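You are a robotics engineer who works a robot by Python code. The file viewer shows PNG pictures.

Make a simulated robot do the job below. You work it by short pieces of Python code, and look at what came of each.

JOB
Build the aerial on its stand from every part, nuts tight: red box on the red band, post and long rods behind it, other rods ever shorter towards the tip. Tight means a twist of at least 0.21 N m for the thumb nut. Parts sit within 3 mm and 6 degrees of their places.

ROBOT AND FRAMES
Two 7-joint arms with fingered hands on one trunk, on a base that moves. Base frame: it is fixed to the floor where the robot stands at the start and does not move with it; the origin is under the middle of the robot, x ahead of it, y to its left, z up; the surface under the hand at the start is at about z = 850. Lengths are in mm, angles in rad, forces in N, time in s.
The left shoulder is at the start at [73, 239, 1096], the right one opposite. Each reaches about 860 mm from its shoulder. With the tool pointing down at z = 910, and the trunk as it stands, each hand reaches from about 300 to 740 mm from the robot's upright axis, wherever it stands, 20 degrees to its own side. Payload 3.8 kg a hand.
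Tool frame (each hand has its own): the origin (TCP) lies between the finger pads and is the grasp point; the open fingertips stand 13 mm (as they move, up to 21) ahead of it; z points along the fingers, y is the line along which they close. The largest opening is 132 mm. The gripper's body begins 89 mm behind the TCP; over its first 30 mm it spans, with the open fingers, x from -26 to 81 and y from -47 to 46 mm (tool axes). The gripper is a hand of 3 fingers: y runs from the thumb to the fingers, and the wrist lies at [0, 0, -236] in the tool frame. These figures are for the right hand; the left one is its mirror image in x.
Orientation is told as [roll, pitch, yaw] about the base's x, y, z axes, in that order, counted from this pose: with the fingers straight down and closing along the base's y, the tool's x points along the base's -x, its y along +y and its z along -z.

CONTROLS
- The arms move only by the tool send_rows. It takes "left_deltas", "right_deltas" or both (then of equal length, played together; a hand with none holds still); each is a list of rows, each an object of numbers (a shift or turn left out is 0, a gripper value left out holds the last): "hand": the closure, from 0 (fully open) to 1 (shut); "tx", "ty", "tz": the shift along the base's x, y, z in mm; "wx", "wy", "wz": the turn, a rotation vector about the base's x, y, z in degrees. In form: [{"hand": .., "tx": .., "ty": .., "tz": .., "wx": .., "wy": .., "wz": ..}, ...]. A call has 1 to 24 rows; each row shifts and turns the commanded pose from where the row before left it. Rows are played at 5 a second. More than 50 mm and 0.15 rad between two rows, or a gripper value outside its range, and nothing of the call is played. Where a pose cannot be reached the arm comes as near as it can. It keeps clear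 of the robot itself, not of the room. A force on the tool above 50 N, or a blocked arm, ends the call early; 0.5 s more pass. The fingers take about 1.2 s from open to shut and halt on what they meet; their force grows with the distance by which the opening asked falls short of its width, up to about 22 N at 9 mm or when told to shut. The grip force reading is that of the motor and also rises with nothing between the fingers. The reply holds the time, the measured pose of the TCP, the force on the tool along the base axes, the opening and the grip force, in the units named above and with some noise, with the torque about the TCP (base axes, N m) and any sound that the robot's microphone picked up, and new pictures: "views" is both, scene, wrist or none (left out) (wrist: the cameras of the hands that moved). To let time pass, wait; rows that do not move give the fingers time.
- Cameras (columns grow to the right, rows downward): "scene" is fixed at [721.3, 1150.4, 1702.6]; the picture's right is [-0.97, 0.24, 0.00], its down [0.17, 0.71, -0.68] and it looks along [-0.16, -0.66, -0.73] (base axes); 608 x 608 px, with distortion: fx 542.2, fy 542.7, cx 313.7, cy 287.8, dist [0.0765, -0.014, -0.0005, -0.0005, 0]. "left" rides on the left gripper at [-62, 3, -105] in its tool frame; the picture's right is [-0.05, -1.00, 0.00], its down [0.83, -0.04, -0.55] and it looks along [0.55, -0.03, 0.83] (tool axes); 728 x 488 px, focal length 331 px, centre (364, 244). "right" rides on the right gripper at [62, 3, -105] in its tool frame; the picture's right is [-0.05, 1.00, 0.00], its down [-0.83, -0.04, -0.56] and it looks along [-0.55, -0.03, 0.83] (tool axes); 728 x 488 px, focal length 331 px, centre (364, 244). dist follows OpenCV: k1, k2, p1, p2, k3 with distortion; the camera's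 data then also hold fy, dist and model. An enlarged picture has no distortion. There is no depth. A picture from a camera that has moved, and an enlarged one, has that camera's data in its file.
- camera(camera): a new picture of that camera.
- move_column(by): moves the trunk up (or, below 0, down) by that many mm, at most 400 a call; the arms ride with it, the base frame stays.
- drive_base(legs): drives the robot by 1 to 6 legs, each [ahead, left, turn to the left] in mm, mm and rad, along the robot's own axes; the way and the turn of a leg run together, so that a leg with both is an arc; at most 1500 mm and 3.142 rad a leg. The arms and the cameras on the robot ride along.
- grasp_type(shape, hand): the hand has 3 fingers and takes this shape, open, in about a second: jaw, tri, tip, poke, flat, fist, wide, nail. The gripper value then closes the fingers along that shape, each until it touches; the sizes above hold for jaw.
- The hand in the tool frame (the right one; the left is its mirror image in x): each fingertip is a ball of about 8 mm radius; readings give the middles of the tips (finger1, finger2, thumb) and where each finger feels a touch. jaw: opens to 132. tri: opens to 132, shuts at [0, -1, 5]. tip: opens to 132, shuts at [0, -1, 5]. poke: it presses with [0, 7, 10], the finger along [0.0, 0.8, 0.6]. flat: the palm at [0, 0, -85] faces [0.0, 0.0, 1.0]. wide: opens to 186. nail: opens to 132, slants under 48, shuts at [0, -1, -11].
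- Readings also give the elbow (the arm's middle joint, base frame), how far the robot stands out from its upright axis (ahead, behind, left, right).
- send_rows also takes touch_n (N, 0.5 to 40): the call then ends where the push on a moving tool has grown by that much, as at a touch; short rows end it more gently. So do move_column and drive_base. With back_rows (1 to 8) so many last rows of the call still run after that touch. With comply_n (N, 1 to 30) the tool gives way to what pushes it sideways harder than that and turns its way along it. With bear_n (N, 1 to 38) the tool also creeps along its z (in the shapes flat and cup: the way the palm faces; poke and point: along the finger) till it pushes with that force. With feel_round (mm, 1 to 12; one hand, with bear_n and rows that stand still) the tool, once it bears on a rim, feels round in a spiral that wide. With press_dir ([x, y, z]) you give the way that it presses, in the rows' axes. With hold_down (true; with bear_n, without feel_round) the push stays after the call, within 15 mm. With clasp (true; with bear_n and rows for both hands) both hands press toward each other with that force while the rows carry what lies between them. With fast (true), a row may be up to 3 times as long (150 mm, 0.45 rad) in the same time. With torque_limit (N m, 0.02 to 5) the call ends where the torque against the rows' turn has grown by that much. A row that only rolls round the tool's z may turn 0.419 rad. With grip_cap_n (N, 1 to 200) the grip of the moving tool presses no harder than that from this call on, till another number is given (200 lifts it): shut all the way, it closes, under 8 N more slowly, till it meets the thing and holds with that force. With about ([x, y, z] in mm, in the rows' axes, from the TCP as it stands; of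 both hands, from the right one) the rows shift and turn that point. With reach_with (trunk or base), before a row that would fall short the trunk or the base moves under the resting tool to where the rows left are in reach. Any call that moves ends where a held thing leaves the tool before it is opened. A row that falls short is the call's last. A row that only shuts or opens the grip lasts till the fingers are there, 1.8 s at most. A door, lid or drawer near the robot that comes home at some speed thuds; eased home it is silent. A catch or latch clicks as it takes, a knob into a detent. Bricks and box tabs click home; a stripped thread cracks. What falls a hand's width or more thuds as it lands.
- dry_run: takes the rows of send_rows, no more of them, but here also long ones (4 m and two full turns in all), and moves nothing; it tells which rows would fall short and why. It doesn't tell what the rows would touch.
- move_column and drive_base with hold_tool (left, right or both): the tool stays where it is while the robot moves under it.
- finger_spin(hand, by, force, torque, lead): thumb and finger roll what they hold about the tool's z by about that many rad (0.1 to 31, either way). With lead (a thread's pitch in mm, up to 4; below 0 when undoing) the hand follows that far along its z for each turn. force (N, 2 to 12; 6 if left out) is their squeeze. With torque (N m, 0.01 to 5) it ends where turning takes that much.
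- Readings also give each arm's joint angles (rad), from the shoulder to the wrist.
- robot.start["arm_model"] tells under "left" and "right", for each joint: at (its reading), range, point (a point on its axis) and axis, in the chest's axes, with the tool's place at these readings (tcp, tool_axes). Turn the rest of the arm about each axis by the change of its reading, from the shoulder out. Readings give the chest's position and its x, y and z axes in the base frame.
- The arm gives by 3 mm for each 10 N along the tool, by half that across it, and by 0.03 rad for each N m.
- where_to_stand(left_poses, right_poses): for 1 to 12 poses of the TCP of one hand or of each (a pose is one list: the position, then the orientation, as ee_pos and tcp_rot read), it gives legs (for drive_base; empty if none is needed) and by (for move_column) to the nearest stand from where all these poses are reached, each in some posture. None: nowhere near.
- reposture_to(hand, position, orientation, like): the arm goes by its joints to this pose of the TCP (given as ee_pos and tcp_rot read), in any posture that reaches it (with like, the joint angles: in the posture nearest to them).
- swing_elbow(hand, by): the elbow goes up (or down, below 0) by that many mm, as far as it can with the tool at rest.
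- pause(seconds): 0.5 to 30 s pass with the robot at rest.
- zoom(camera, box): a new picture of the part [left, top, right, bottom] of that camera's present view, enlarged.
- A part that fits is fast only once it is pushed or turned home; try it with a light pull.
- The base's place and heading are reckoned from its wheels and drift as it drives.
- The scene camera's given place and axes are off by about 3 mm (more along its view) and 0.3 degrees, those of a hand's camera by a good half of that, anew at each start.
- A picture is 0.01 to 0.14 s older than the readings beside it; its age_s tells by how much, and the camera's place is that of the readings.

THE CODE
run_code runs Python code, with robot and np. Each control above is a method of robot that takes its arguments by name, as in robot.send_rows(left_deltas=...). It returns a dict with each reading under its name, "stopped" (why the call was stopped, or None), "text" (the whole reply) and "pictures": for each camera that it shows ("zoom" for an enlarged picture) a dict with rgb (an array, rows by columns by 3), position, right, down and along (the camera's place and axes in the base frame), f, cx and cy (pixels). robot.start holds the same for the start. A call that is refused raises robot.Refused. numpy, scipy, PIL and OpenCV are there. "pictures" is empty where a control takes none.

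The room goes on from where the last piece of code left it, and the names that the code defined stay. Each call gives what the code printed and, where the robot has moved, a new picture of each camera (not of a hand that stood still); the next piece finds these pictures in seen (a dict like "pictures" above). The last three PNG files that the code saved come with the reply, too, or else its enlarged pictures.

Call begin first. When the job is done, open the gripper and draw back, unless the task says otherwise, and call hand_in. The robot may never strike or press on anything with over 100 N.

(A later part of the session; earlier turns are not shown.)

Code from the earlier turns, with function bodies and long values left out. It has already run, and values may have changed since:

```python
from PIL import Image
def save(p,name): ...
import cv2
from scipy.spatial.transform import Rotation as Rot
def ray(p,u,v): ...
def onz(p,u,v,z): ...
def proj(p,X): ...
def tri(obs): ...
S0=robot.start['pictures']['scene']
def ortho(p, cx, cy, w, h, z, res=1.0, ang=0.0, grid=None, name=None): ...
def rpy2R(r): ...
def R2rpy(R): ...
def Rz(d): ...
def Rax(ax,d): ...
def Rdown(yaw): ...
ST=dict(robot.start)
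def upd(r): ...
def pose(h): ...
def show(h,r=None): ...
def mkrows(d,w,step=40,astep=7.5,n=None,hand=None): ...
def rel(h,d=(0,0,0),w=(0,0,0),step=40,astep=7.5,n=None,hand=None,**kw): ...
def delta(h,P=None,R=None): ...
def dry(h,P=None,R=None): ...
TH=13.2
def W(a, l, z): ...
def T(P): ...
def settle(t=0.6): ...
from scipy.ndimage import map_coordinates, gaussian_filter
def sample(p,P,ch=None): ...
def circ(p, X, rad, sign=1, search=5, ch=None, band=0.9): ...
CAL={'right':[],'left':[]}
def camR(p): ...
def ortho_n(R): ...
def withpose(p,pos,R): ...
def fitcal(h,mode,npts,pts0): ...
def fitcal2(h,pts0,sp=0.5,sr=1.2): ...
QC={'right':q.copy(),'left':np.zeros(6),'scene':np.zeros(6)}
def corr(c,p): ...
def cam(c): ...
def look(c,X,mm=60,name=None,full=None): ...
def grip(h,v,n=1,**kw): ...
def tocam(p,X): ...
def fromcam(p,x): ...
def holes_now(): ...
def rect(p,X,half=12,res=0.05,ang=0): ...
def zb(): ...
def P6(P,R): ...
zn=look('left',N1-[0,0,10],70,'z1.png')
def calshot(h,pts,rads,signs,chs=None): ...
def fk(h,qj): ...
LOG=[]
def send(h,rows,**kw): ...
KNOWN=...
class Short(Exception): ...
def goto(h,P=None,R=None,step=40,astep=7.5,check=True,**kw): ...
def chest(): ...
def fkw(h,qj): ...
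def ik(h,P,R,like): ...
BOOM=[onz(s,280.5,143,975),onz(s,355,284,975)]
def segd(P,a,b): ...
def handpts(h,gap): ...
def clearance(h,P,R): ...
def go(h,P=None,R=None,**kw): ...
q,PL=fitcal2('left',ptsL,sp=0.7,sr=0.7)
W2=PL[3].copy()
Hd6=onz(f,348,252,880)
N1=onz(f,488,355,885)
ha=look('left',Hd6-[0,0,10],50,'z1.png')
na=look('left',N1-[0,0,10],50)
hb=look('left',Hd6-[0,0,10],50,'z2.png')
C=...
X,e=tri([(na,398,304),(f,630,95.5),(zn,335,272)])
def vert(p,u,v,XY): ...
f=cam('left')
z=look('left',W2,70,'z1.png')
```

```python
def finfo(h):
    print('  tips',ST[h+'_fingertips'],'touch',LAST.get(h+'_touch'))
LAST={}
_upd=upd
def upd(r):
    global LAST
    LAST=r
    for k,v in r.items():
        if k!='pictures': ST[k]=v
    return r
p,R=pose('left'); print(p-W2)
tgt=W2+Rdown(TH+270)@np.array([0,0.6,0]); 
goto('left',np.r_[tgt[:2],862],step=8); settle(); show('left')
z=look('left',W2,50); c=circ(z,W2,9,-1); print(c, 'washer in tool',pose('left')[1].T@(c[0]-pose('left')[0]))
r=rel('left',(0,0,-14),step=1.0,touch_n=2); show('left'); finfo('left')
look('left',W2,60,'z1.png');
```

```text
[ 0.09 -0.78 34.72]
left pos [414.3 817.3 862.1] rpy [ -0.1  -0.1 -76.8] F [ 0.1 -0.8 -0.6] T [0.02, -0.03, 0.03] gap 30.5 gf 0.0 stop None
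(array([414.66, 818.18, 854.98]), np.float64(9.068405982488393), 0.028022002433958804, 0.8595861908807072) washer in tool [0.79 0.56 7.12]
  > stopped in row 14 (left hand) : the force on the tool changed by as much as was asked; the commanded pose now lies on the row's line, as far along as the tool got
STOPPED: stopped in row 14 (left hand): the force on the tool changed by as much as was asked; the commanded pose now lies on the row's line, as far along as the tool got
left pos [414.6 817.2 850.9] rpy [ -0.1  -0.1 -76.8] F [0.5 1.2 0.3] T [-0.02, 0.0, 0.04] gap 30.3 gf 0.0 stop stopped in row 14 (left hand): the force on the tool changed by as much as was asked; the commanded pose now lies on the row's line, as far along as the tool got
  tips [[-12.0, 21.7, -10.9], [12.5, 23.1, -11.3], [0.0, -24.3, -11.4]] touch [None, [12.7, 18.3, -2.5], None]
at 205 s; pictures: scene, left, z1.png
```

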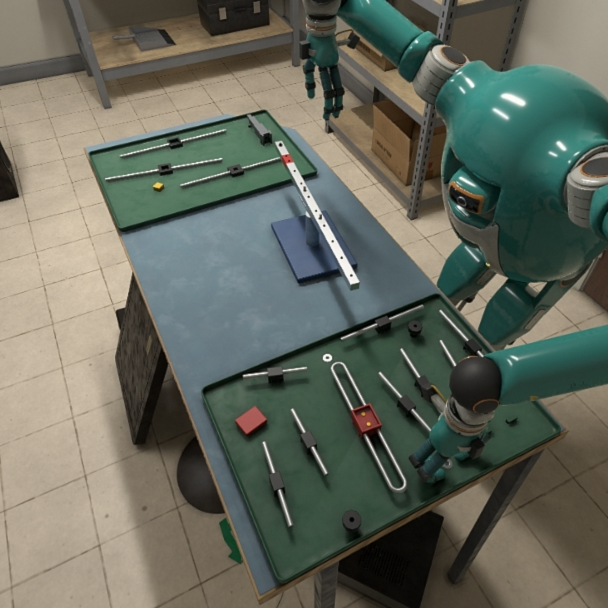

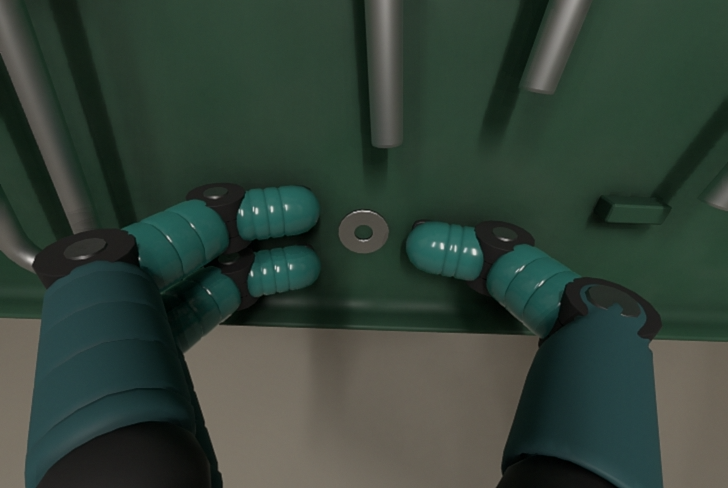

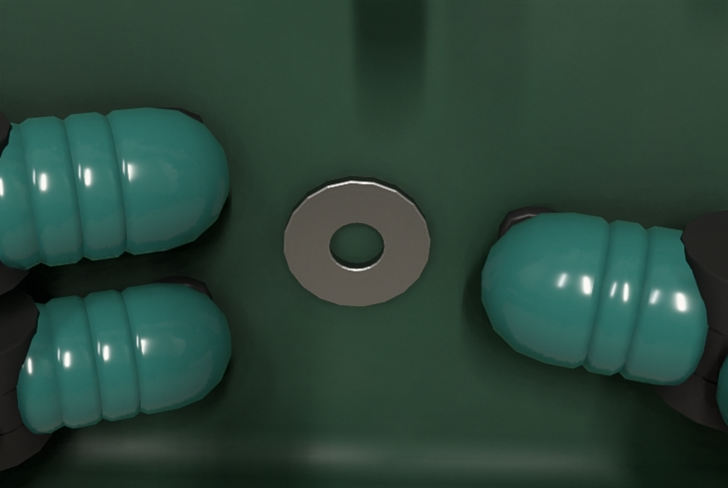

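```python
def send(h,rows,**kw):
    r=None
    for i in range(0,len(rows),24):
        r=upd(robot.send_rows(**{h+'_deltas':rows[i:i+24]},**kw)); LOG.append(r['text'])
        for k in r:
            if k not in KNOWN and not k.startswith('stopped'): print('  >',k,':',r[k])
        if r['stopped']: print('STOPPED:',r['stopped'][:110]); break
    return r
def show(h,r=None):
    r=r or ST
    F=LAST.get(h+'_mean force',r[h+'_contact_force'])
    print(h,'pos',np.array(r[h+'_ee_pos']),'rpy',np.round(np.degrees(r[h+'_tcp_rot']),1),'F',np.array(F),'T',r[h+'_ft_torque'],'gap',r[h+'_finger_gap'],'gf',r[h+'_finger_force'])
r=send('left',[{},{},{}],bear_n=3); show('left'); finfo('left')
r=send('left',[dict(hand=1.0),{},{},{}],bear_n=3,grip_cap_n=5); show('left'); finfo('left')
zg=look('left',W2,60,'z1.png')
rel('left',(0,0,24),step=8); settle(); show('left'); finfo('left')
look('left',pose('left')[0]+[0,0,3],60,'z2.png');
```

```text
left pos [414.7 817.2 850.5] rpy [  0.   -0.1 -76.8] F [-0.31  0.35  1.81] T [0.01, -0.06, 0.0] gap 29.2 gf 0.0
  tips [[-12.0, 21.7, -10.9], [12.4, 21.4, -10.7], [0.0, -24.3, -11.4]] touch [[-11.7, 17.7, -3.6], [12.7, 18.3, -2.8], [0.3, -24.2, -3.1]]
left pos [414.9 817.2 850.8] rpy [  0.   -0.2 -76.7] F [-0.05  0.25  3.15] T [0.01, 0.02, 0.0] gap 7.7 gf 4.4
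  tips [[-10.9, 11.1, -11.4], [11.8, 11.2, -11.2], [0.2, -13.3, -12.3]] touch [[-8.2, 7.3, -2.4], [7.9, 7.2, -2.9], [-0.8, -10.2, -2.6]]
left pos [413.6 816.8 873.1] rpy [ -0.2  -0.2 -76.7] F [-0.19 -0.28  0.17] T [-0.02, 0.02, 0.02] gap 6.7 gf 4.6
  tips [[-11.7, 10.3, -11.0], [12.0, 9.5, -11.5], [0.2, -13.3, -12.3]] touch [[-6.9, 5.5, -3.7], [7.0, 5.4, -4.5], [-1.6, -8.6, -3.0]]
at 209 s; pictures: scene, left, z1.png, z2.png
```

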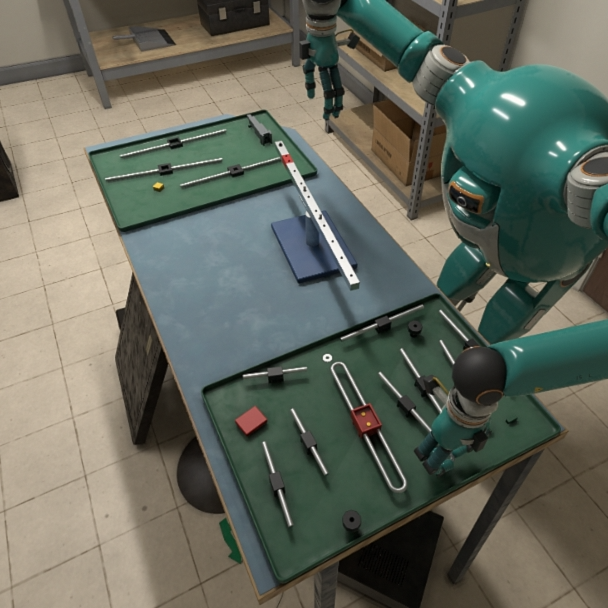

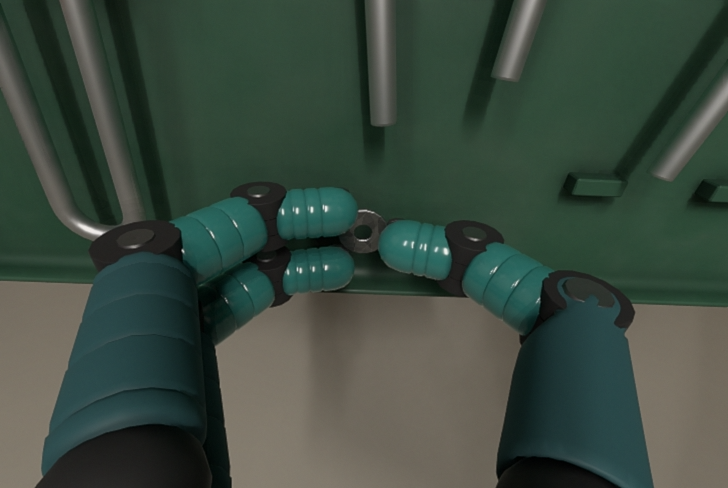

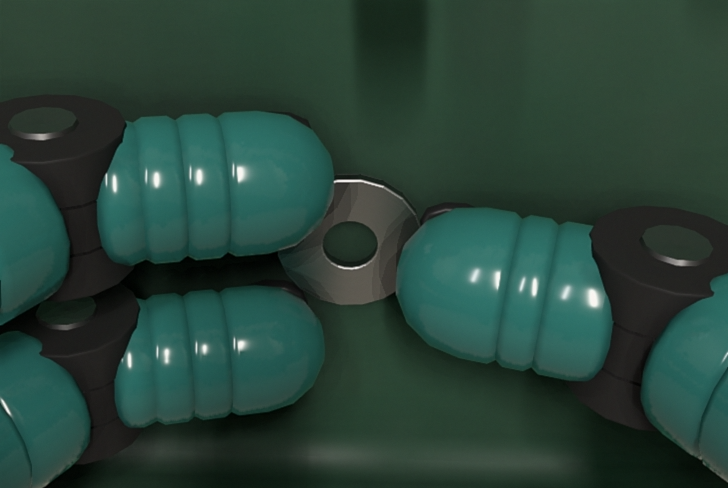

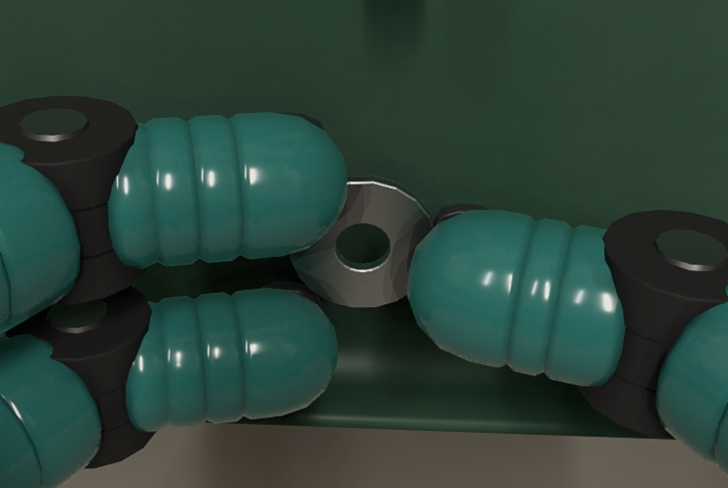

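```python
ubm=(BOOM[1]-BOOM[0])/np.linalg.norm(BOOM[1]-BOOM[0]); YB=np.degrees(np.arctan2(ubm[1],ubm[0])); print(YB)
CEN=np.array([502.2,260,986.5]); S2e=CEN+50*ubm; S1e=CEN-50*ubm
p,R=pose('left'); go('left',np.r_[p[:2],1050],step=25)
go('left',np.r_[S2e[:2],1050],Rdown(YB+180),step=30)
goto('left',np.r_[S2e[:2],1012],step=10); settle(); show('left'); finfo('left'); print(ST['left_joint angles'])
z=look('left',S2e+[0,0,10],70,'z1.png')
```

```text
94.60643953200604
left pos [ 498.8  309.1 1010.5] rpy [ -0.2   0.  -85.5] F [ 0.25 -0.06 -0.02] T [-0.01, -0.01, 0.0] gap 6.5 gf 4.3
  tips [[-11.7, 10.3, -11.0], [12.0, 9.5, -11.5], [0.2, -13.3, -12.3]] touch [[-6.6, 5.3, -4.2], [6.6, 4.6, -4.2], [-0.9, -8.5, -3.0]]
[2.29, 0.538, -1.384, 1.4, 1.915, -1.606, 1.208]
at 218 s; pictures: scene, left, z1.png
```

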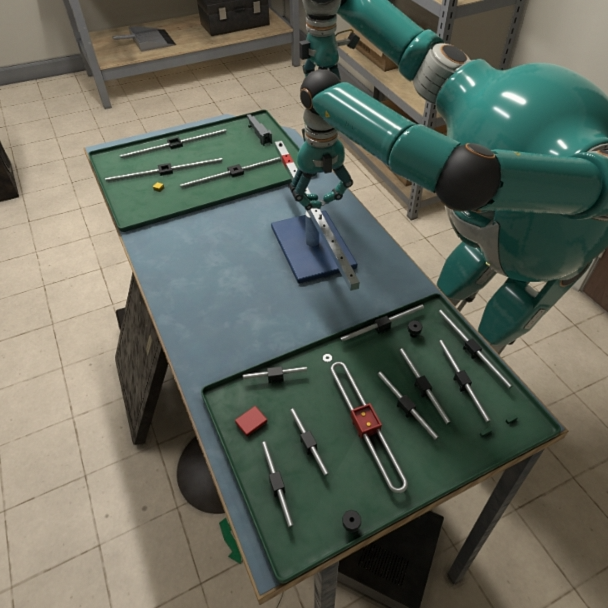

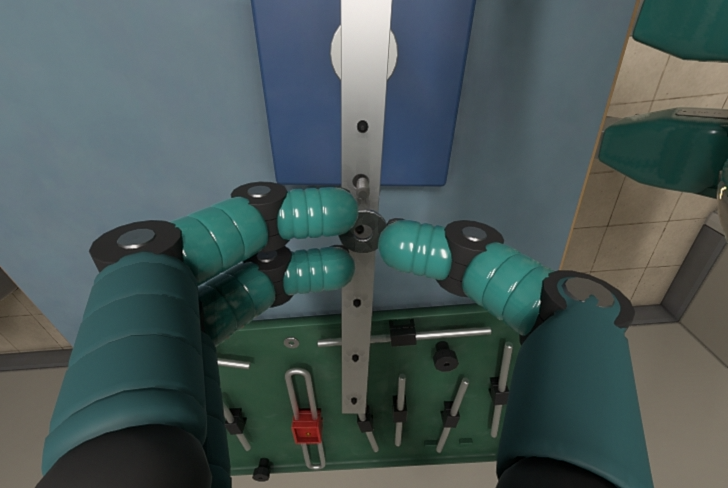

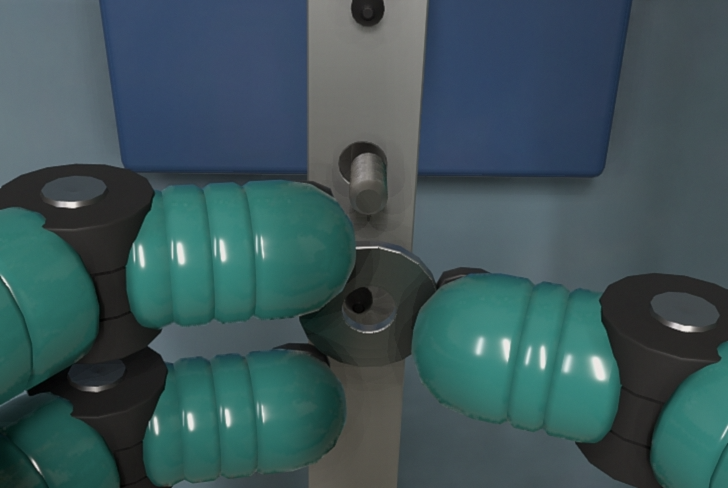

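```python
def draw(p,circles=(),segs=(),name=None,gain=1.0,col=(255,0,0)):
    im=np.clip(np.ascontiguousarray(p['rgb']).astype(float)*gain,0,255).astype(np.uint8); th=np.linspace(0,2*np.pi,25)[:-1]
    for C,r in circles:
        for u,v in proj(p,np.array(C)+r*np.stack([np.cos(th),np.sin(th),0*th],-1)): cv2.circle(im,(int(round(u)),int(round(v))),1,col,-1)
    for a,b in segs:
        for u,v in proj(p,np.linspace(a,b,max(3,int(np.linalg.norm(np.array(a)-b)/1.5)))): cv2.circle(im,(int(round(u)),int(round(v))),1,col,-1)
    if name: Image.fromarray(im).save(name)
    return im
def pegs_in(f,guess,zb=975):
    # dark blobs of pegs -> centre of the peg's base
    out=[]
    for X in guess:
        z=look(CUR,np.r_[X[:2],zb+2],30,full=f); C,r,e,s=circ(z,np.r_[X[:2],zb+1],2.5,1,search=4,band=0.6); out.append((C,r,e,s))
    return out
CUR='left'
f=cam('left'); 
Sg=onz(z,370,200,986.5); Wg=onz(z,370,306,pose('left')[0][2]+4.3)
zs=look('left',(Sg+Wg)/2,30,full=f)
cs=circ(zs,Sg,2.0,1,search=1,band=0.4); cs2=circ(zs,Sg,2.0,-1,search=1,band=0.4); cw=circ(zs,Wg,3.3,-1,search=1,band=0.5); print(Sg,cs,cs2,Wg,cw)
draw(zs,[(Sg,2),(Wg,3.3),(Wg,9)],name='z1.png',gain=1.5);
for u,v in [(362.5,126),(357,303),(355,357.5),(353.5,400)]: print(onz(f,u,v,977.5))
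```

```text
[497.55 307.57 986.5 ] (array([497.77, 307.76, 986.5 ]), np.float64(1.9512802365427113), 0.008125484247847536, 0.348631363772837) (array([497.5 , 308.07, 986.5 ]), np.float64(1.9522584307296051), 0.1017122577337305, 0.11969650650889295) [ 497.58  308.93 1014.8 ] (array([ 497.7 ,  309.51, 1014.8 ]), np.float64(3.5431645299565715), 0.06538299242849321, 0.32478646531800387)
[501.21 281.64 977.5 ]
[491.85 379.73 977.5 ]
[487.42 428.29 977.5 ]
[482.93 476.99 977.5 ]
at 218 s; pictures: z1.png
```

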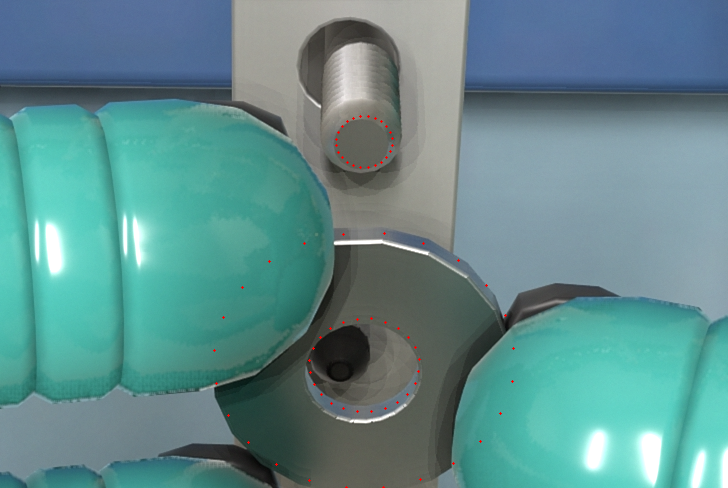

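```python
WC=tocam(zs,[497.7,309.5,1014.8])
rel('left',(0,-0.8,-24),step=6); settle(); show('left')
f=cam('left'); Wn=fromcam(f,WC); zs=look('left',Wn,30,full=f); print(Wn)
draw(zs,[(Wn,3.5),(np.r_[Wn[:2],Wn[2]-5.5],2)],name='z1.png',gain=1.5);
```

```text
left pos [497.6 309.5 987.1] rpy [ -0.2   0.  -85.5] F [-0.2  -0.09 -0.08] T [0.02, 0.04, -0.01] gap 6.5 gf 5.4
[498.63 307.23 992.76]
at 220 s; pictures: scene, left, z1.png
```

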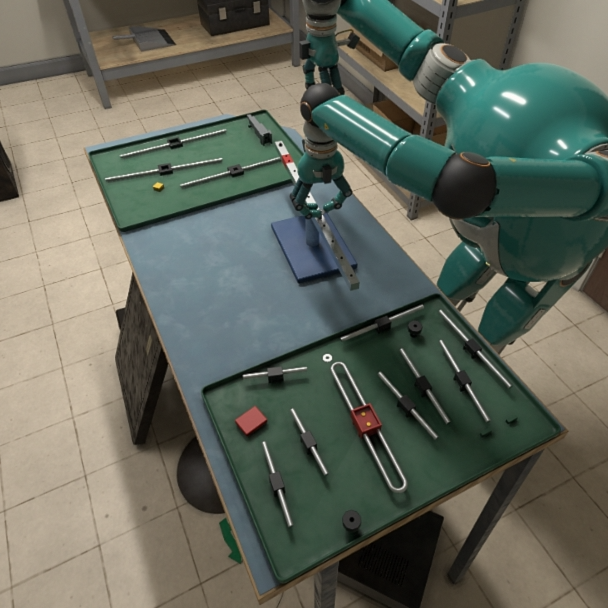

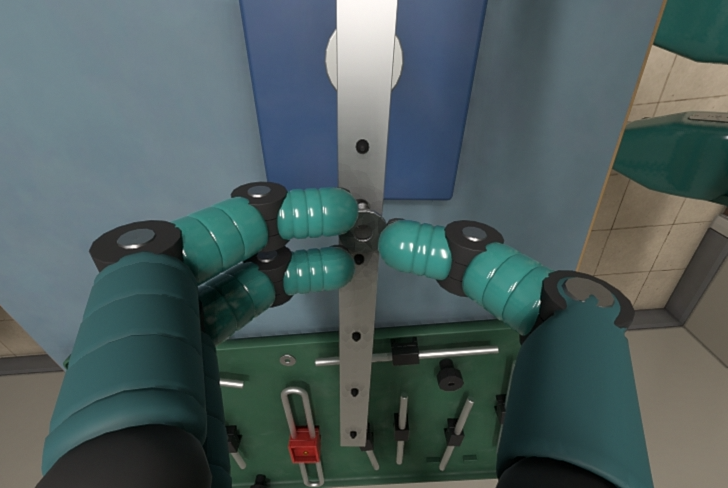

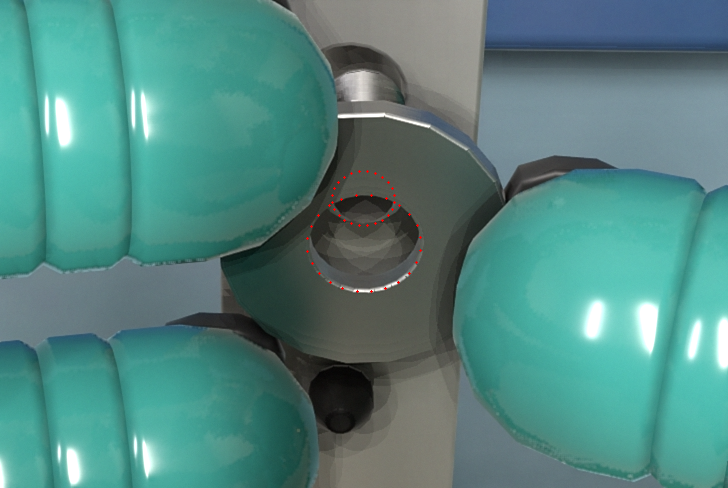

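```python
def pegtop(c,f,X,name=None):
    z=look(c,X,25,full=f); C,r,e,s=circ(z,X,0.8,-1,search=3,band=0.25)
    if name: draw(z,[(C,0.8)],name=name,gain=2)
    return z,C,r,e,s
g=[onz(f,362,149,978),onz(f,358.5,262,978),onz(f,356,338,978),onz(f,354,394,978),onz(f,353,436,978)]
zz=[look('left',X,25,full=f) for X in g]
ims=[z['rgb'][122:366,242:486] for z in zz[:3]]; 
Image.fromarray(np.clip(np.hstack([z['rgb'][122:366,242:486] for z in zz])*1.6,0,255).astype(np.uint8)).save('z1.png')
for zb in (972,974,976):
    print(zb,onz(zs,362,43,zb),onz(zs,342,396,zb),np.linalg.norm(onz(zs,362,43,zb)-onz(zs,342,396,zb)),'w',np.linalg.norm(onz(zs,222,300,zb)-onz(zs,466,300,zb)))
```

```text
972 [499.07 303.75 972.  ] [496.76 334.05 972.  ] 30.38751462104006 w 18.409558257040082
974 [499.2  302.79 974.  ] [496.93 332.59 974.  ] 29.89061024296668 w 18.108520471936547
976 [499.34 301.83 976.  ] [497.1  331.13 976.  ] 29.39370586489335 w 17.807482686833
at 220 s; pictures: z1.png
```

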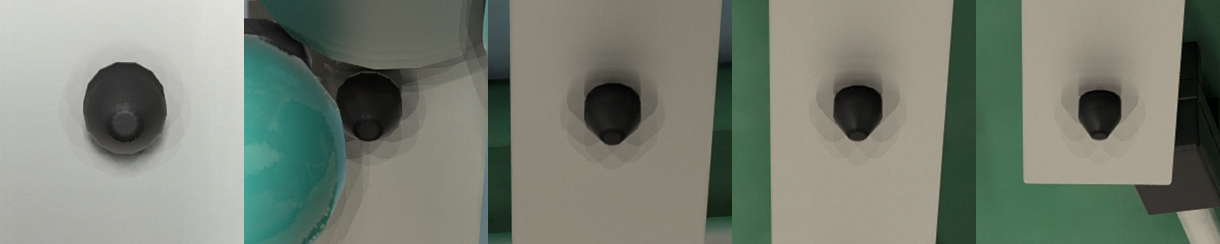

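```python
uvs=[(366,246),(366,253),(366,260),(367,256),(365,256)]
for zt in (976,978,980):
    Ps=np.array([onz(z,u,v,zt) for z,(u,v) in zip(zz,uvs)]); print(zt,np.linalg.norm(np.diff(Ps,axis=0),axis=1),Ps[:2].mean(0))
print(Wn)
look('scene',Wn,60,'z1.png');
```

```text
976 [51.6  51.6  51.28 51.48] [499.42 308.04 976.  ]
978 [50.73 50.73 50.42 50.61] [499.55 306.97 978.  ]
980 [49.86 49.86 49.55 49.74] [499.69 305.9  980.  ]
[498.63 307.23 992.76]
at 220 s; pictures: z1.png
```

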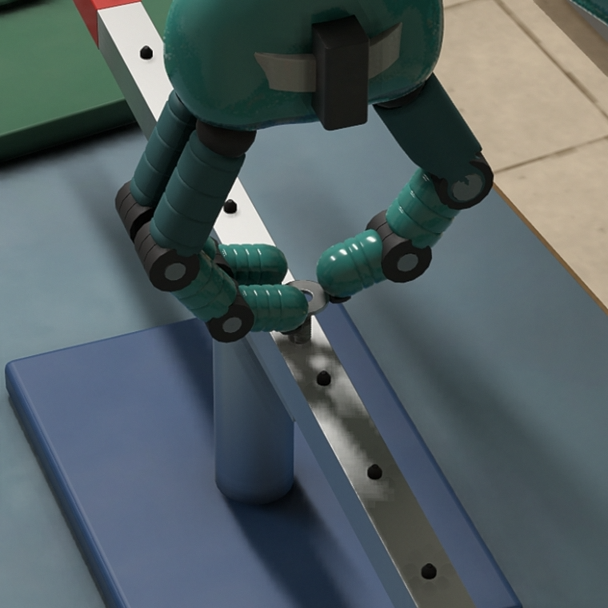

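```python
rel('left',(0.1,-0.6,-3),step=1.5); settle()
f=cam('left'); Wn=fromcam(f,WC); zs=look('left',Wn,30,full=f); draw(zs,[(Wn,3.5)],name='z1.png',gain=1.8)
r=rel('left',(0,0,-8),step=0.7,touch_n=1.5); settle(); show('left'); finfo('left')
f=cam('left'); Wn=fromcam(f,WC); zs=look('left',Wn,30,full=f); draw(zs,[(Wn,3.5)],name='z2.png',gain=1.8);
```

```text
STOPPED: stopped in row 6 (left hand): the force on the tool changed by as much as was asked; the commanded pose now li
left pos [498.7 310.2 982.4] rpy [ -0.2   0.  -85.5] F [0.28 0.13 0.29] T [0.02, -0.03, 0.01] gap 6.5 gf 4.8
  tips [[-11.7, 10.3, -11.0], [12.0, 9.5, -11.5], [0.2, -13.3, -12.3]] touch [[-7.0, 4.3, -3.2], [6.6, 5.4, -3.6], [-0.8, -8.4, -2.6]]
at 223 s; pictures: scene, left, z1.png, z2.png
```

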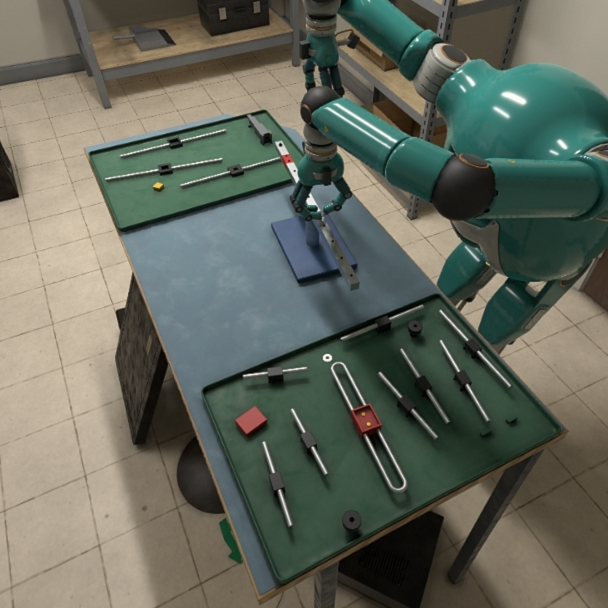

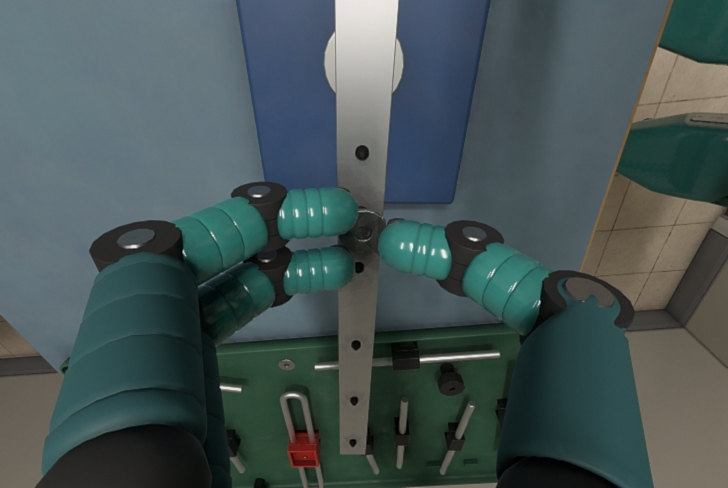

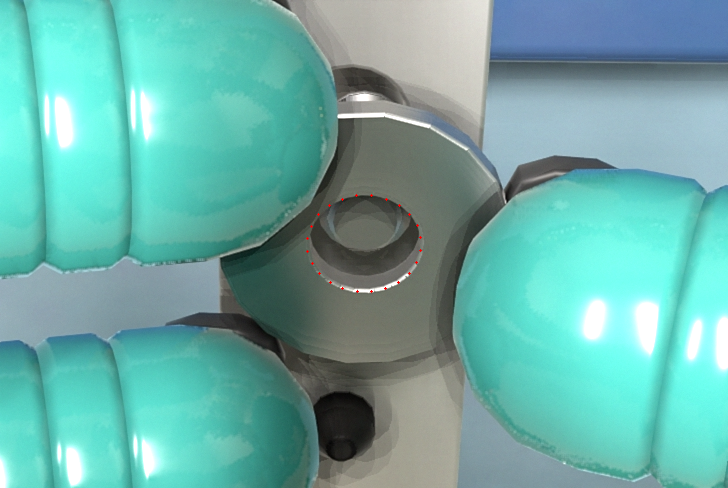

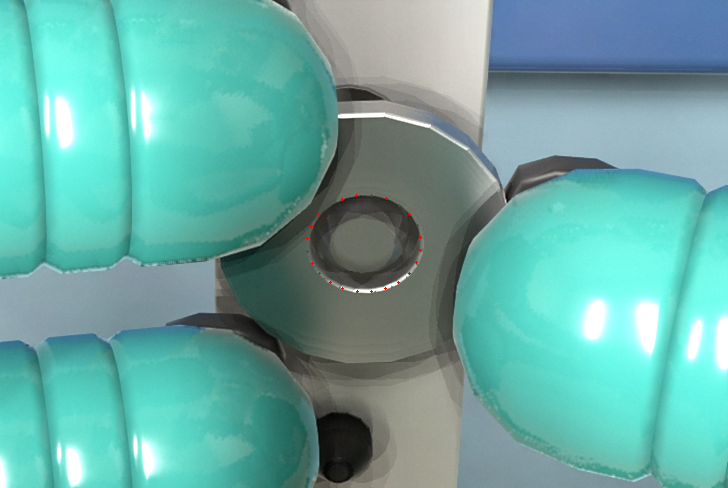

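```python
r=rel('left',(0.1,0,-6),step=0.6,touch_n=2.5); settle(); show('left'); finfo('left')
f=cam('left'); Wn=fromcam(f,WC); zs=look('left',Wn,30,full=f); draw(zs,[(Wn,3.5)],name='z2.png',gain=1.8);
```

```text
STOPPED: stopped in row 3 (left hand): the force on the tool changed by as much as was asked; the commanded pose now li
left pos [499.4 308.  982.1] rpy [ -0.2   0.  -85.5] F [-0.16 -0.02 -0.34] T [-0.01, -0.02, -0.02] gap 6.5 gf 5.2
  tips [[-11.7, 10.3, -11.0], [12.0, 9.5, -11.5], [0.2, -13.3, -12.3]] touch [[-7.0, 4.4, -3.5], [7.6, 4.8, -3.8], [-0.9, -8.3, -2.7]]
at 225 s; pictures: scene, z2.png
```

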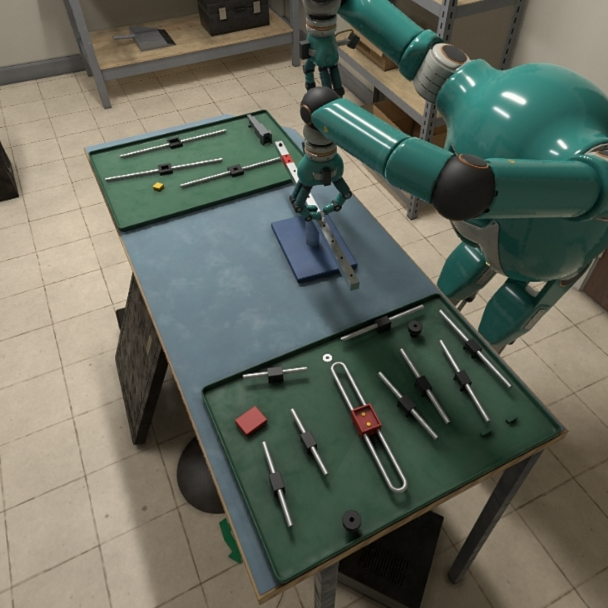

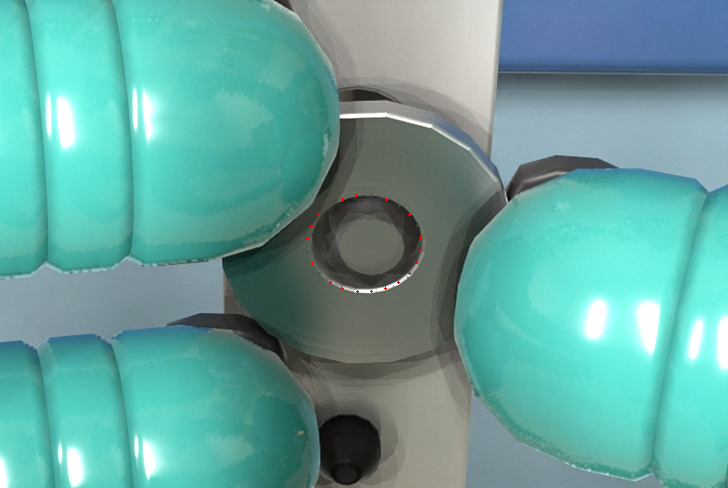

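```python
def wview(name,h='left',gain=1.8):
    f=cam(h); Wn=fromcam(f,WC); zs=look(h,Wn,30,full=f); draw(zs,[(Wn,3.5)],name=name,gain=gain); return zs
settle(2); show('left')
rel('left',(0,0,-1.0),n=2); settle(2); show('left'); finfo('left'); wview('z1.png')
rel('left',(0,0.7,0),n=2); settle(2); show('left'); finfo('left'); wview('z2.png');
```

```text
left pos [499.4 308.  982.1] rpy [ -0.2   0.  -85.5] F [-0.16  0.41 -0.18] T [-0.01, 0.02, -0.02] gap 6.5 gf 5.7
left pos [498.7 308.  981.5] rpy [ -0.2   0.  -85.5] F [-0.07  0.09 -0.13] T [0.03, 0.01, 0.01] gap 6.5 gf 5.2
  tips [[-11.7, 10.3, -11.0], [12.0, 9.5, -11.5], [0.2, -13.3, -12.3]] touch [[-6.4, 5.0, -3.7], [7.2, 4.6, -3.6], [-0.9, -8.1, -3.1]]
left pos [498.7 308.  981.5] rpy [ -0.2   0.  -85.5] F [0.05 0.14 0.15] T [-0.03, 0.04, 0.01] gap 6.5 gf 5.1
  tips [[-11.7, 10.3, -11.0], [12.0, 9.5, -11.5], [0.2, -13.3, -12.3]] touch [[-7.1, 4.9, -3.9], [6.6, 4.9, -3.8], [-1.5, -8.0, -2.7]]
at 232 s; pictures: scene, z1.png, z2.png
```

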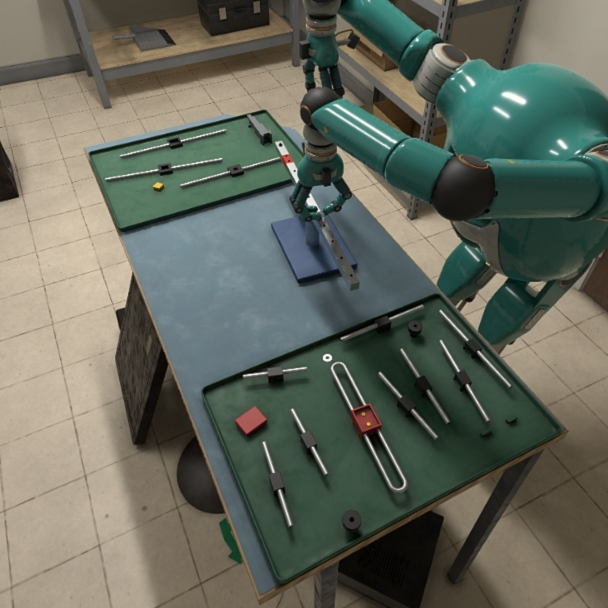

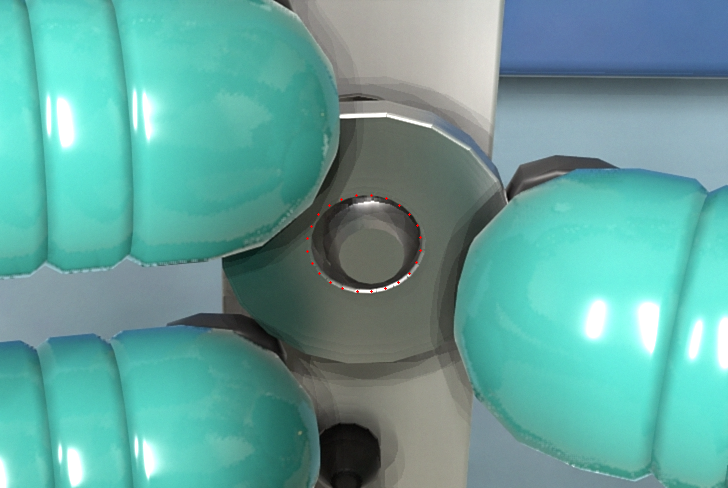

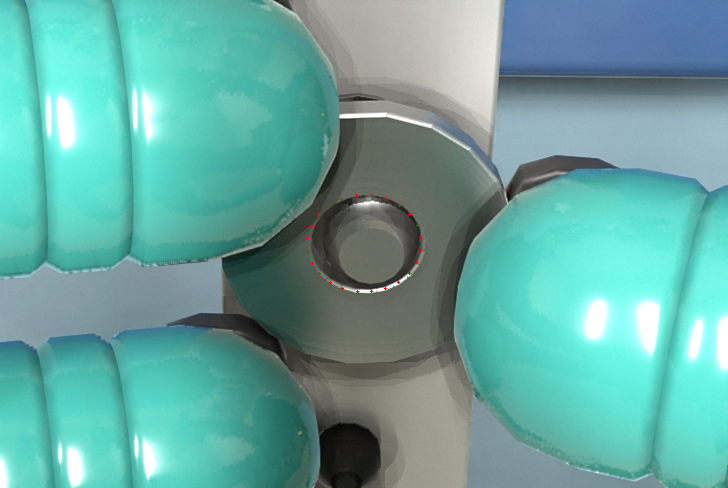

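```python
rel('left',(0,-0.3,0))
for i in range(5):
    rel('left',(0,0,-1.2),n=2); settle(1); show('left')
    if np.linalg.norm(LAST['left_mean force'])>2.5: break
finfo('left'); wview('z1.png'); look('scene',pose('left')[0],60,'z2.png');
```

```text
left pos [498.8 309.2 980.3] rpy [ -0.2   0.  -85.5] F [-0.05  0.29 -0.41] T [0.0, 0.0, 0.04] gap 6.5 gf 4.9
left pos [498.6 308.3 980.2] rpy [ -0.2   0.  -85.5] F [-0.11  0.08 -0.06] T [0.02, 0.02, -0.02] gap 6.5 gf 5.1
left pos [498.7 308.8 978.5] rpy [ -0.2   0.  -85.5] F [ 0.16 -0.01  0.1 ] T [0.03, 0.03, 0.0] gap 6.5 gf 5.1
left pos [498.8 310.1 976.5] rpy [ -0.2   0.  -85.5] F [ 0.22 -0.14  0.17] T [0.04, 0.01, 0.01] gap 6.5 gf 4.9
left pos [498.2 309.1 976. ] rpy [ -0.2   0.  -85.5] F [ 0.05  0.22 -0.1 ] T [-0.01, -0.01, 0.04] gap 6.5 gf 5.1
  tips [[-11.7, 10.3, -11.0], [12.0, 9.5, -11.5], [0.2, -13.3, -12.3]] touch [[-6.5, 4.5, -4.1], [6.9, 5.1, -4.4], [-1.2, -8.0, -3.6]]
at 240 s; pictures: scene, left, z1.png, z2.png
```

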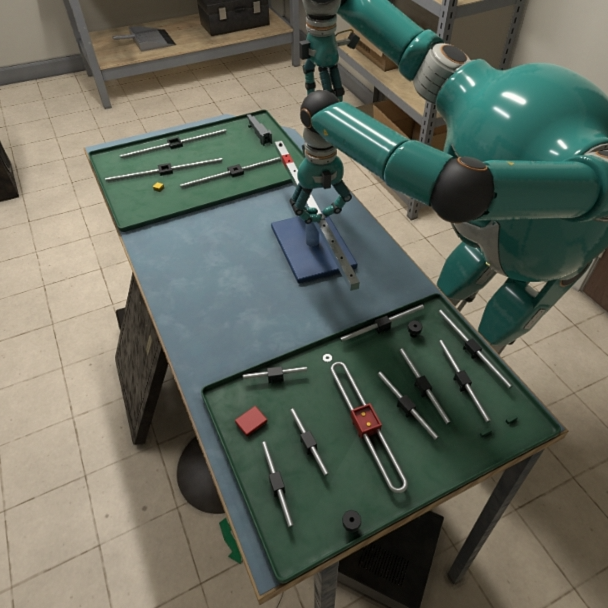

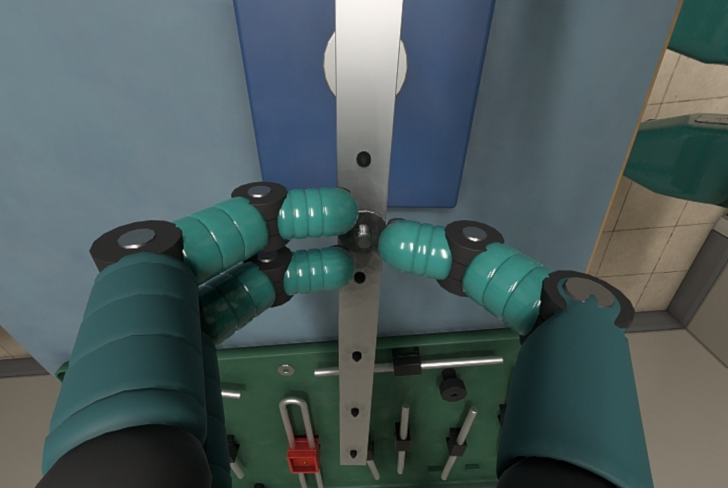

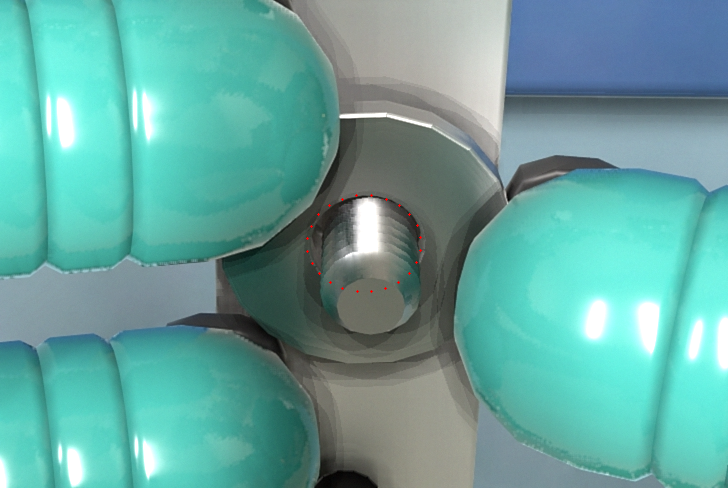

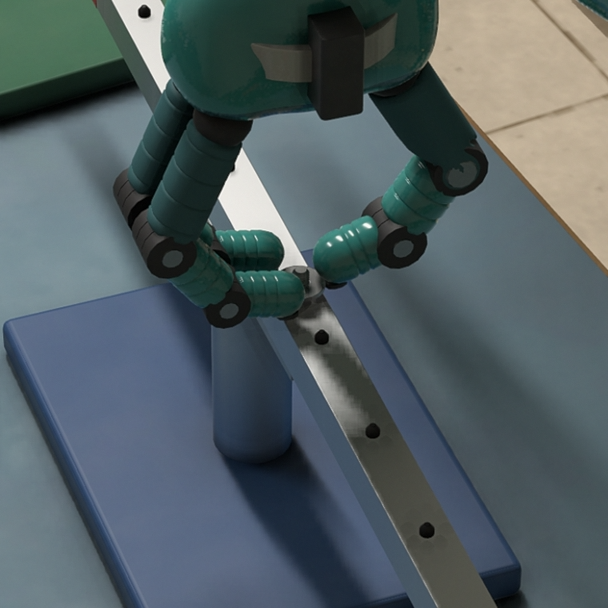

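```python
rel('left',(0,0,-2),n=3); grip('left',0.78,2); settle(); show('left')
rel('left',(0,0,50),step=10); settle(); f=cam('left'); look('left',S2e-[0,0,8],40,'z1.png')
upd(robot.grasp_type(shape='jaw',hand='left')); 
r=send('left',[dict(hand=0.79)],grip_cap_n=200)
def rgbs(p,P):
    uv=proj(p,P.reshape(-1,3)); 
    if '_L' not in p: p['_L']=np.log(gaussian_filter(p['rgb'].astype(float),(1,1,0))+12)
    return np.stack([map_coordinates(p['_L'][...,c],[uv[:,1],uv[:,0]],order=1,mode='nearest') for c in range(3)],-1).reshape(P.shape[:-1]+(3,))
def rectpts(L,Wd,n=12):
    t=np.linspace(-0.42,0.42,n); P=[];N=[]
    for s in (-1,1):
        P+=[(s*L/2,a*Wd) for a in t]; N+=[(s,0)]*n
        P+=[(a*L,s*Wd/2) for a in t]; N+=[(0,s)]*n
    return np.array(P),np.array(N,float)
def fitrect(p,X,yaw,L,Wd,search=5,ys=6,e=0.45,sat=0.25):
    P,N=rectpts(L,Wd)
    def score(G,y):
        R2=Rz(y)[:2,:2]; A=(P+e*N)@R2.T; B=(P-e*N)@R2.T
        def f(Q): 
            Z=G[:,None,:]+Q[None]; return rgbs(p,np.concatenate([Z,np.full(Z.shape[:-1]+(1,),X[2])],-1))
        d=np.linalg.norm(f(A)-f(B),axis=-1); return np.tanh(d/sat).mean(1)
    c=np.array(X[:2],float); y0=yaw
    for rng,st,yr,yst in ((search,0.5,ys,1.5),(0.6,0.1,1.5,0.3)):
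        g=np.arange(-rng,rng+1e-6,st); G=c+np.stack(np.meshgrid(g,g),-1).reshape(-1,2); best=(-1,)
        for y in np.arange(y0-yr,y0+yr+1e-6,yst):
            s=score(G,y); k=s.argmax()
            if s[k]>best[0]: best=(s[k],G[k],y)
        _,c,y0=best
    return np.r_[c,X[2]],y0,round(float(best[0]),2)
def rectsegs(C,yaw,L,Wd):
    K=[np.array(C)+Rz(yaw)@np.array([a*L/2,b*Wd/2,0]) for a,b in ((1,1),(-1,1),(-1,-1),(1,-1))]
    return [(K[i],K[(i+1)%4]) for i in range(4)]
HT=875.6
# rod ends in the start picture of the scene camera
ENDS={1:((441,311),(511,387)),2:((342,338),(424,307)),3:((441,341),(488,420)),4:((402,350),(449,422)),5:((380,373),(437,438)),6:((265,442),(290,526)),7:((293,409),(326,474)),8:((244,376),(307,368))}
DIR={}
for k,(a,b) in ENDS.items():
    A=onz(S0,*a,871);B=onz(S0,*b,871); y=np.degrees(np.arctan2(*(B-A)[1::-1]))%180
    DIR[k]=(np.r_[((A+B)/2)[:2],HT],y); print(k,DIR[k][0],round(y,1),round(np.linalg.norm(A-B),1))
C,y=DIR[4]; go('left',np.r_[pose('left')[0][:2],1050]); go('left',np.r_[C[:2],1050],Rdown(y+180)); go('left',np.r_[C[:2],930]); settle()
f=cam('left'); z=look('left',C,60,full=f); C2,y2,s=fitrect(z,C,y,28,18,search=8); print(C2,y2,s); draw(z,segs=rectsegs(C2,y2,28,18),name='z2.png',gain=2);
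```

```text
left pos [498.1 309.5 972.6] rpy [ -0.2   0.  -85.5] F [ 0.1   0.04 -0.14] T [0.04, 0.01, -0.03] gap 27.3 gf 0.1
1 [278.04 617.43 875.6 ] 104.2 200.4
2 [423.07 520.53 875.6 ] 11.3 186.4
3 [327.43 677.76 875.6 ] 93.3 174.6
4 [399.92 673.26 875.6 ] 98.7 162.1
5 [443.99 704.21 875.6 ] 109.3 152.0
6 [690.65 785.12 875.6 ] 95.1 139.7
7 [626.06 729.44 875.6 ] 101.8 127.7
8 [653.55 584.84 875.6 ] 174.7 115.5
[400.92 677.86 875.6 ] 98.09762816997419 0.99
at 254 s; pictures: scene, left, z1.png, z2.png
```

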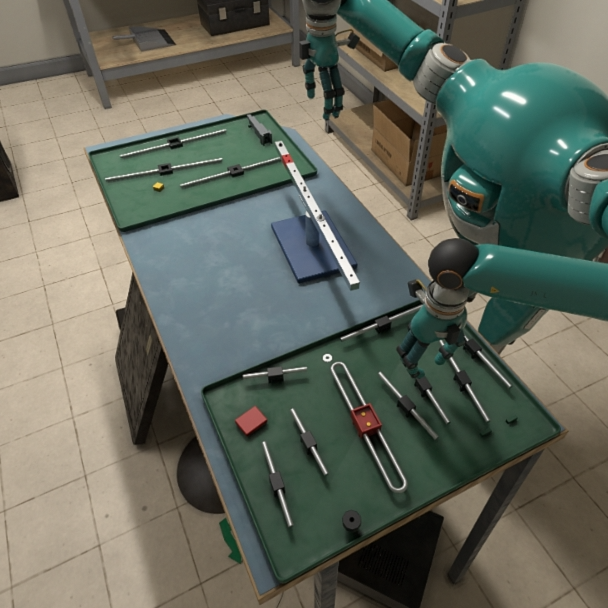

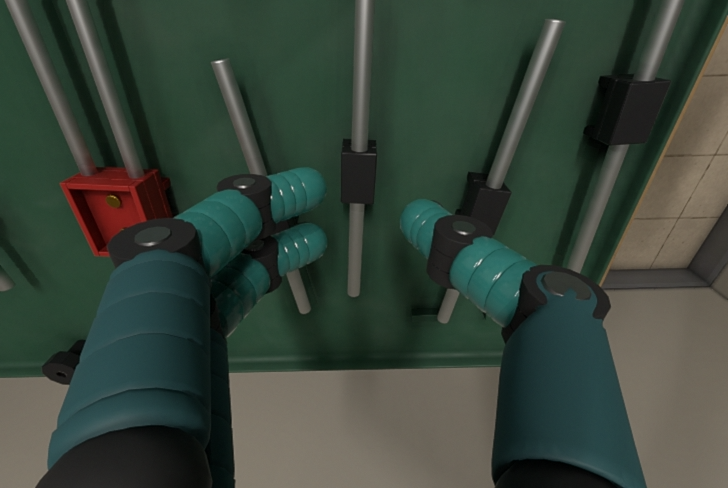

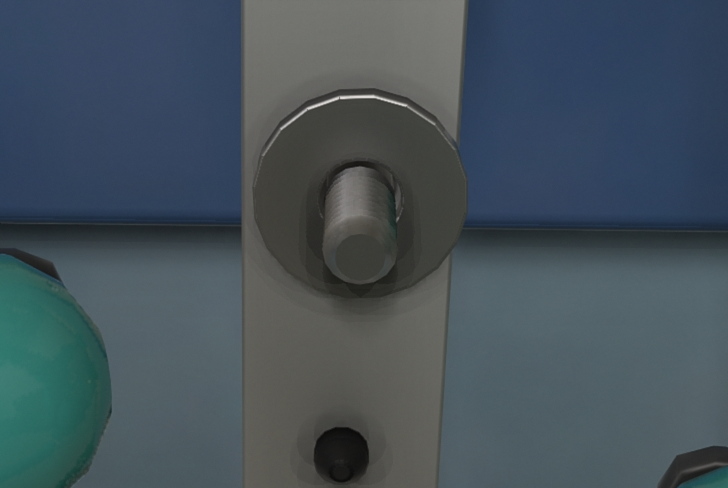

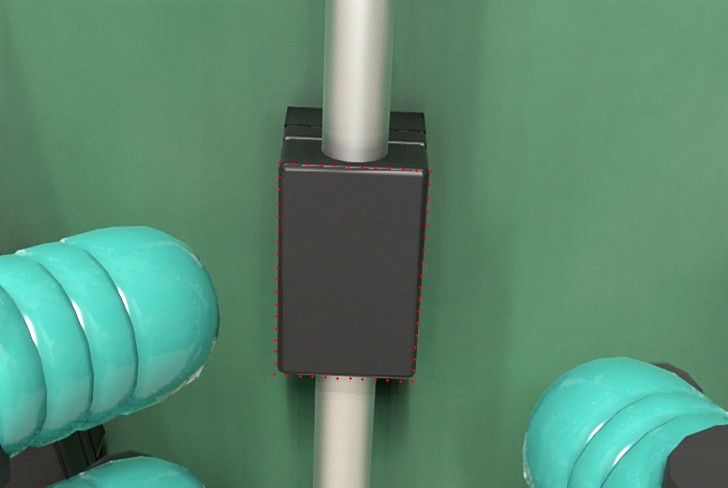

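```python
MOUNT={}
for h in ('left','right'):
    D=CAL[h]; Rm=ortho_n(sum(d['tcp'][1].T@camR(d['p']) for d in D)); tm=np.array([-62. if h=='left' else 62.,3,-105])
    print(h,np.mean([d['tcp'][1].T@(d['p']['position']-d['tcp'][0]) for d in D],0))
    MOUNT[h]=(Rm,tm)
def corr(c,p):
    R=ortho_n(camR(p)); q=QC[c]; pos=np.array(p['position'],float)
    if c in MOUNT:
        Rt=R@MOUNT[c][0].T; pos2=np.array(ST[c+'_ee_pos'])+Rt@MOUNT[c][1]
        if np.linalg.norm(pos2-pos)<5: pos=(pos+pos2)/2
        else: print('stale pose?',pos2-pos)
        tool=(pos-Rt@MOUNT[c][1],Rt)
    o=withpose(p,pos+R@q[:3],R@Rot.from_rotvec(q[3:6]/1000).as_matrix())
    if c in MOUNT: o['tool']=tool
    return o
def intool(p,X): return p['tool'][1].T@(np.array(X)-p['tool'][0])
def yawof(R): return np.degrees(np.arctan2(-R[1,0],-R[0,0]))
def wrap(a,m=180): return (a+m/2)%m-m/2
def align_rect(h,C,y,L,Wd,zt,search=4,name=None,off=(0,0),mm=55):
    # measure rectangle, then move so that its centre lies at tool xy = off with tcp at height zt
    settle(); z=look(h,C,mm); C2,y2,s=fitrect(z,C,y,L,Wd,search=search)
    if name: draw(z,segs=rectsegs(C2,y2,L,Wd),name=name,gain=2)
    p,R=z['tool']; dy=wrap(y2-yawof(R)); print('rect',C2,round(y2,1),s,'in tool',intool(z,C2),'dyaw',round(dy,2))
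    if s<0.7: raise Short('poor fit')
    Rn=Rdown(yawof(R)+dy); w=np.degrees(Rot.from_matrix(Rn@R.T).as_rotvec())
    w[np.abs(w)<0.3]=0
    d=np.r_[C2[:2],zt]-Rn@np.r_[off,0]-p
    return C2,y2,d,w
C2,y2,d,w=align_rect('left',C2,y2,28,18,897); rel('left',d,w,step=10)
C2,y2,d,w=align_rect('left',C2,y2,28,18,876.6,search=2); rel('left',d*[1,1,0],w); r=rel('left',d*[0,0,1],step=3,touch_n=4); settle(); show('left'); finfo('left')
z=look('left',C2,70); C3,y3,s=fitrect(z,C2,y2,28,18,search=2); print(intool(z,C3),s); draw(z,segs=rectsegs(C3,y3,28,18),name='z1.png',gain=2); look('scene',C2,80,'z2.png');
```

```text
left [ -61.43    3.67 -105.58]
right [  62.06    3.07 -104.84]
rect [401.22 676.66 875.6 ] 97.5 0.98 in tool [ 3.86  2.01 55.29] dyaw -1.03
rect [400.42 677.76 875.6 ] 100.2 0.99 in tool [-0.11  0.13 21.05] dyaw 2.61
left pos [401.4 677.1 877.8] rpy [ -0.1   0.  -80. ] F [-0.13  0.01 -0.56] T [0.0, -0.01, 0.0] gap 27.0 gf 0.1
  tips [[-11.6, 22.0, 5.2], [11.7, 21.9, 4.4], [0.0, -22.6, 5.4]] touch None
[1.41 0.11 2.43] 0.98
at 259 s; pictures: scene, left, z1.png, z2.png
```

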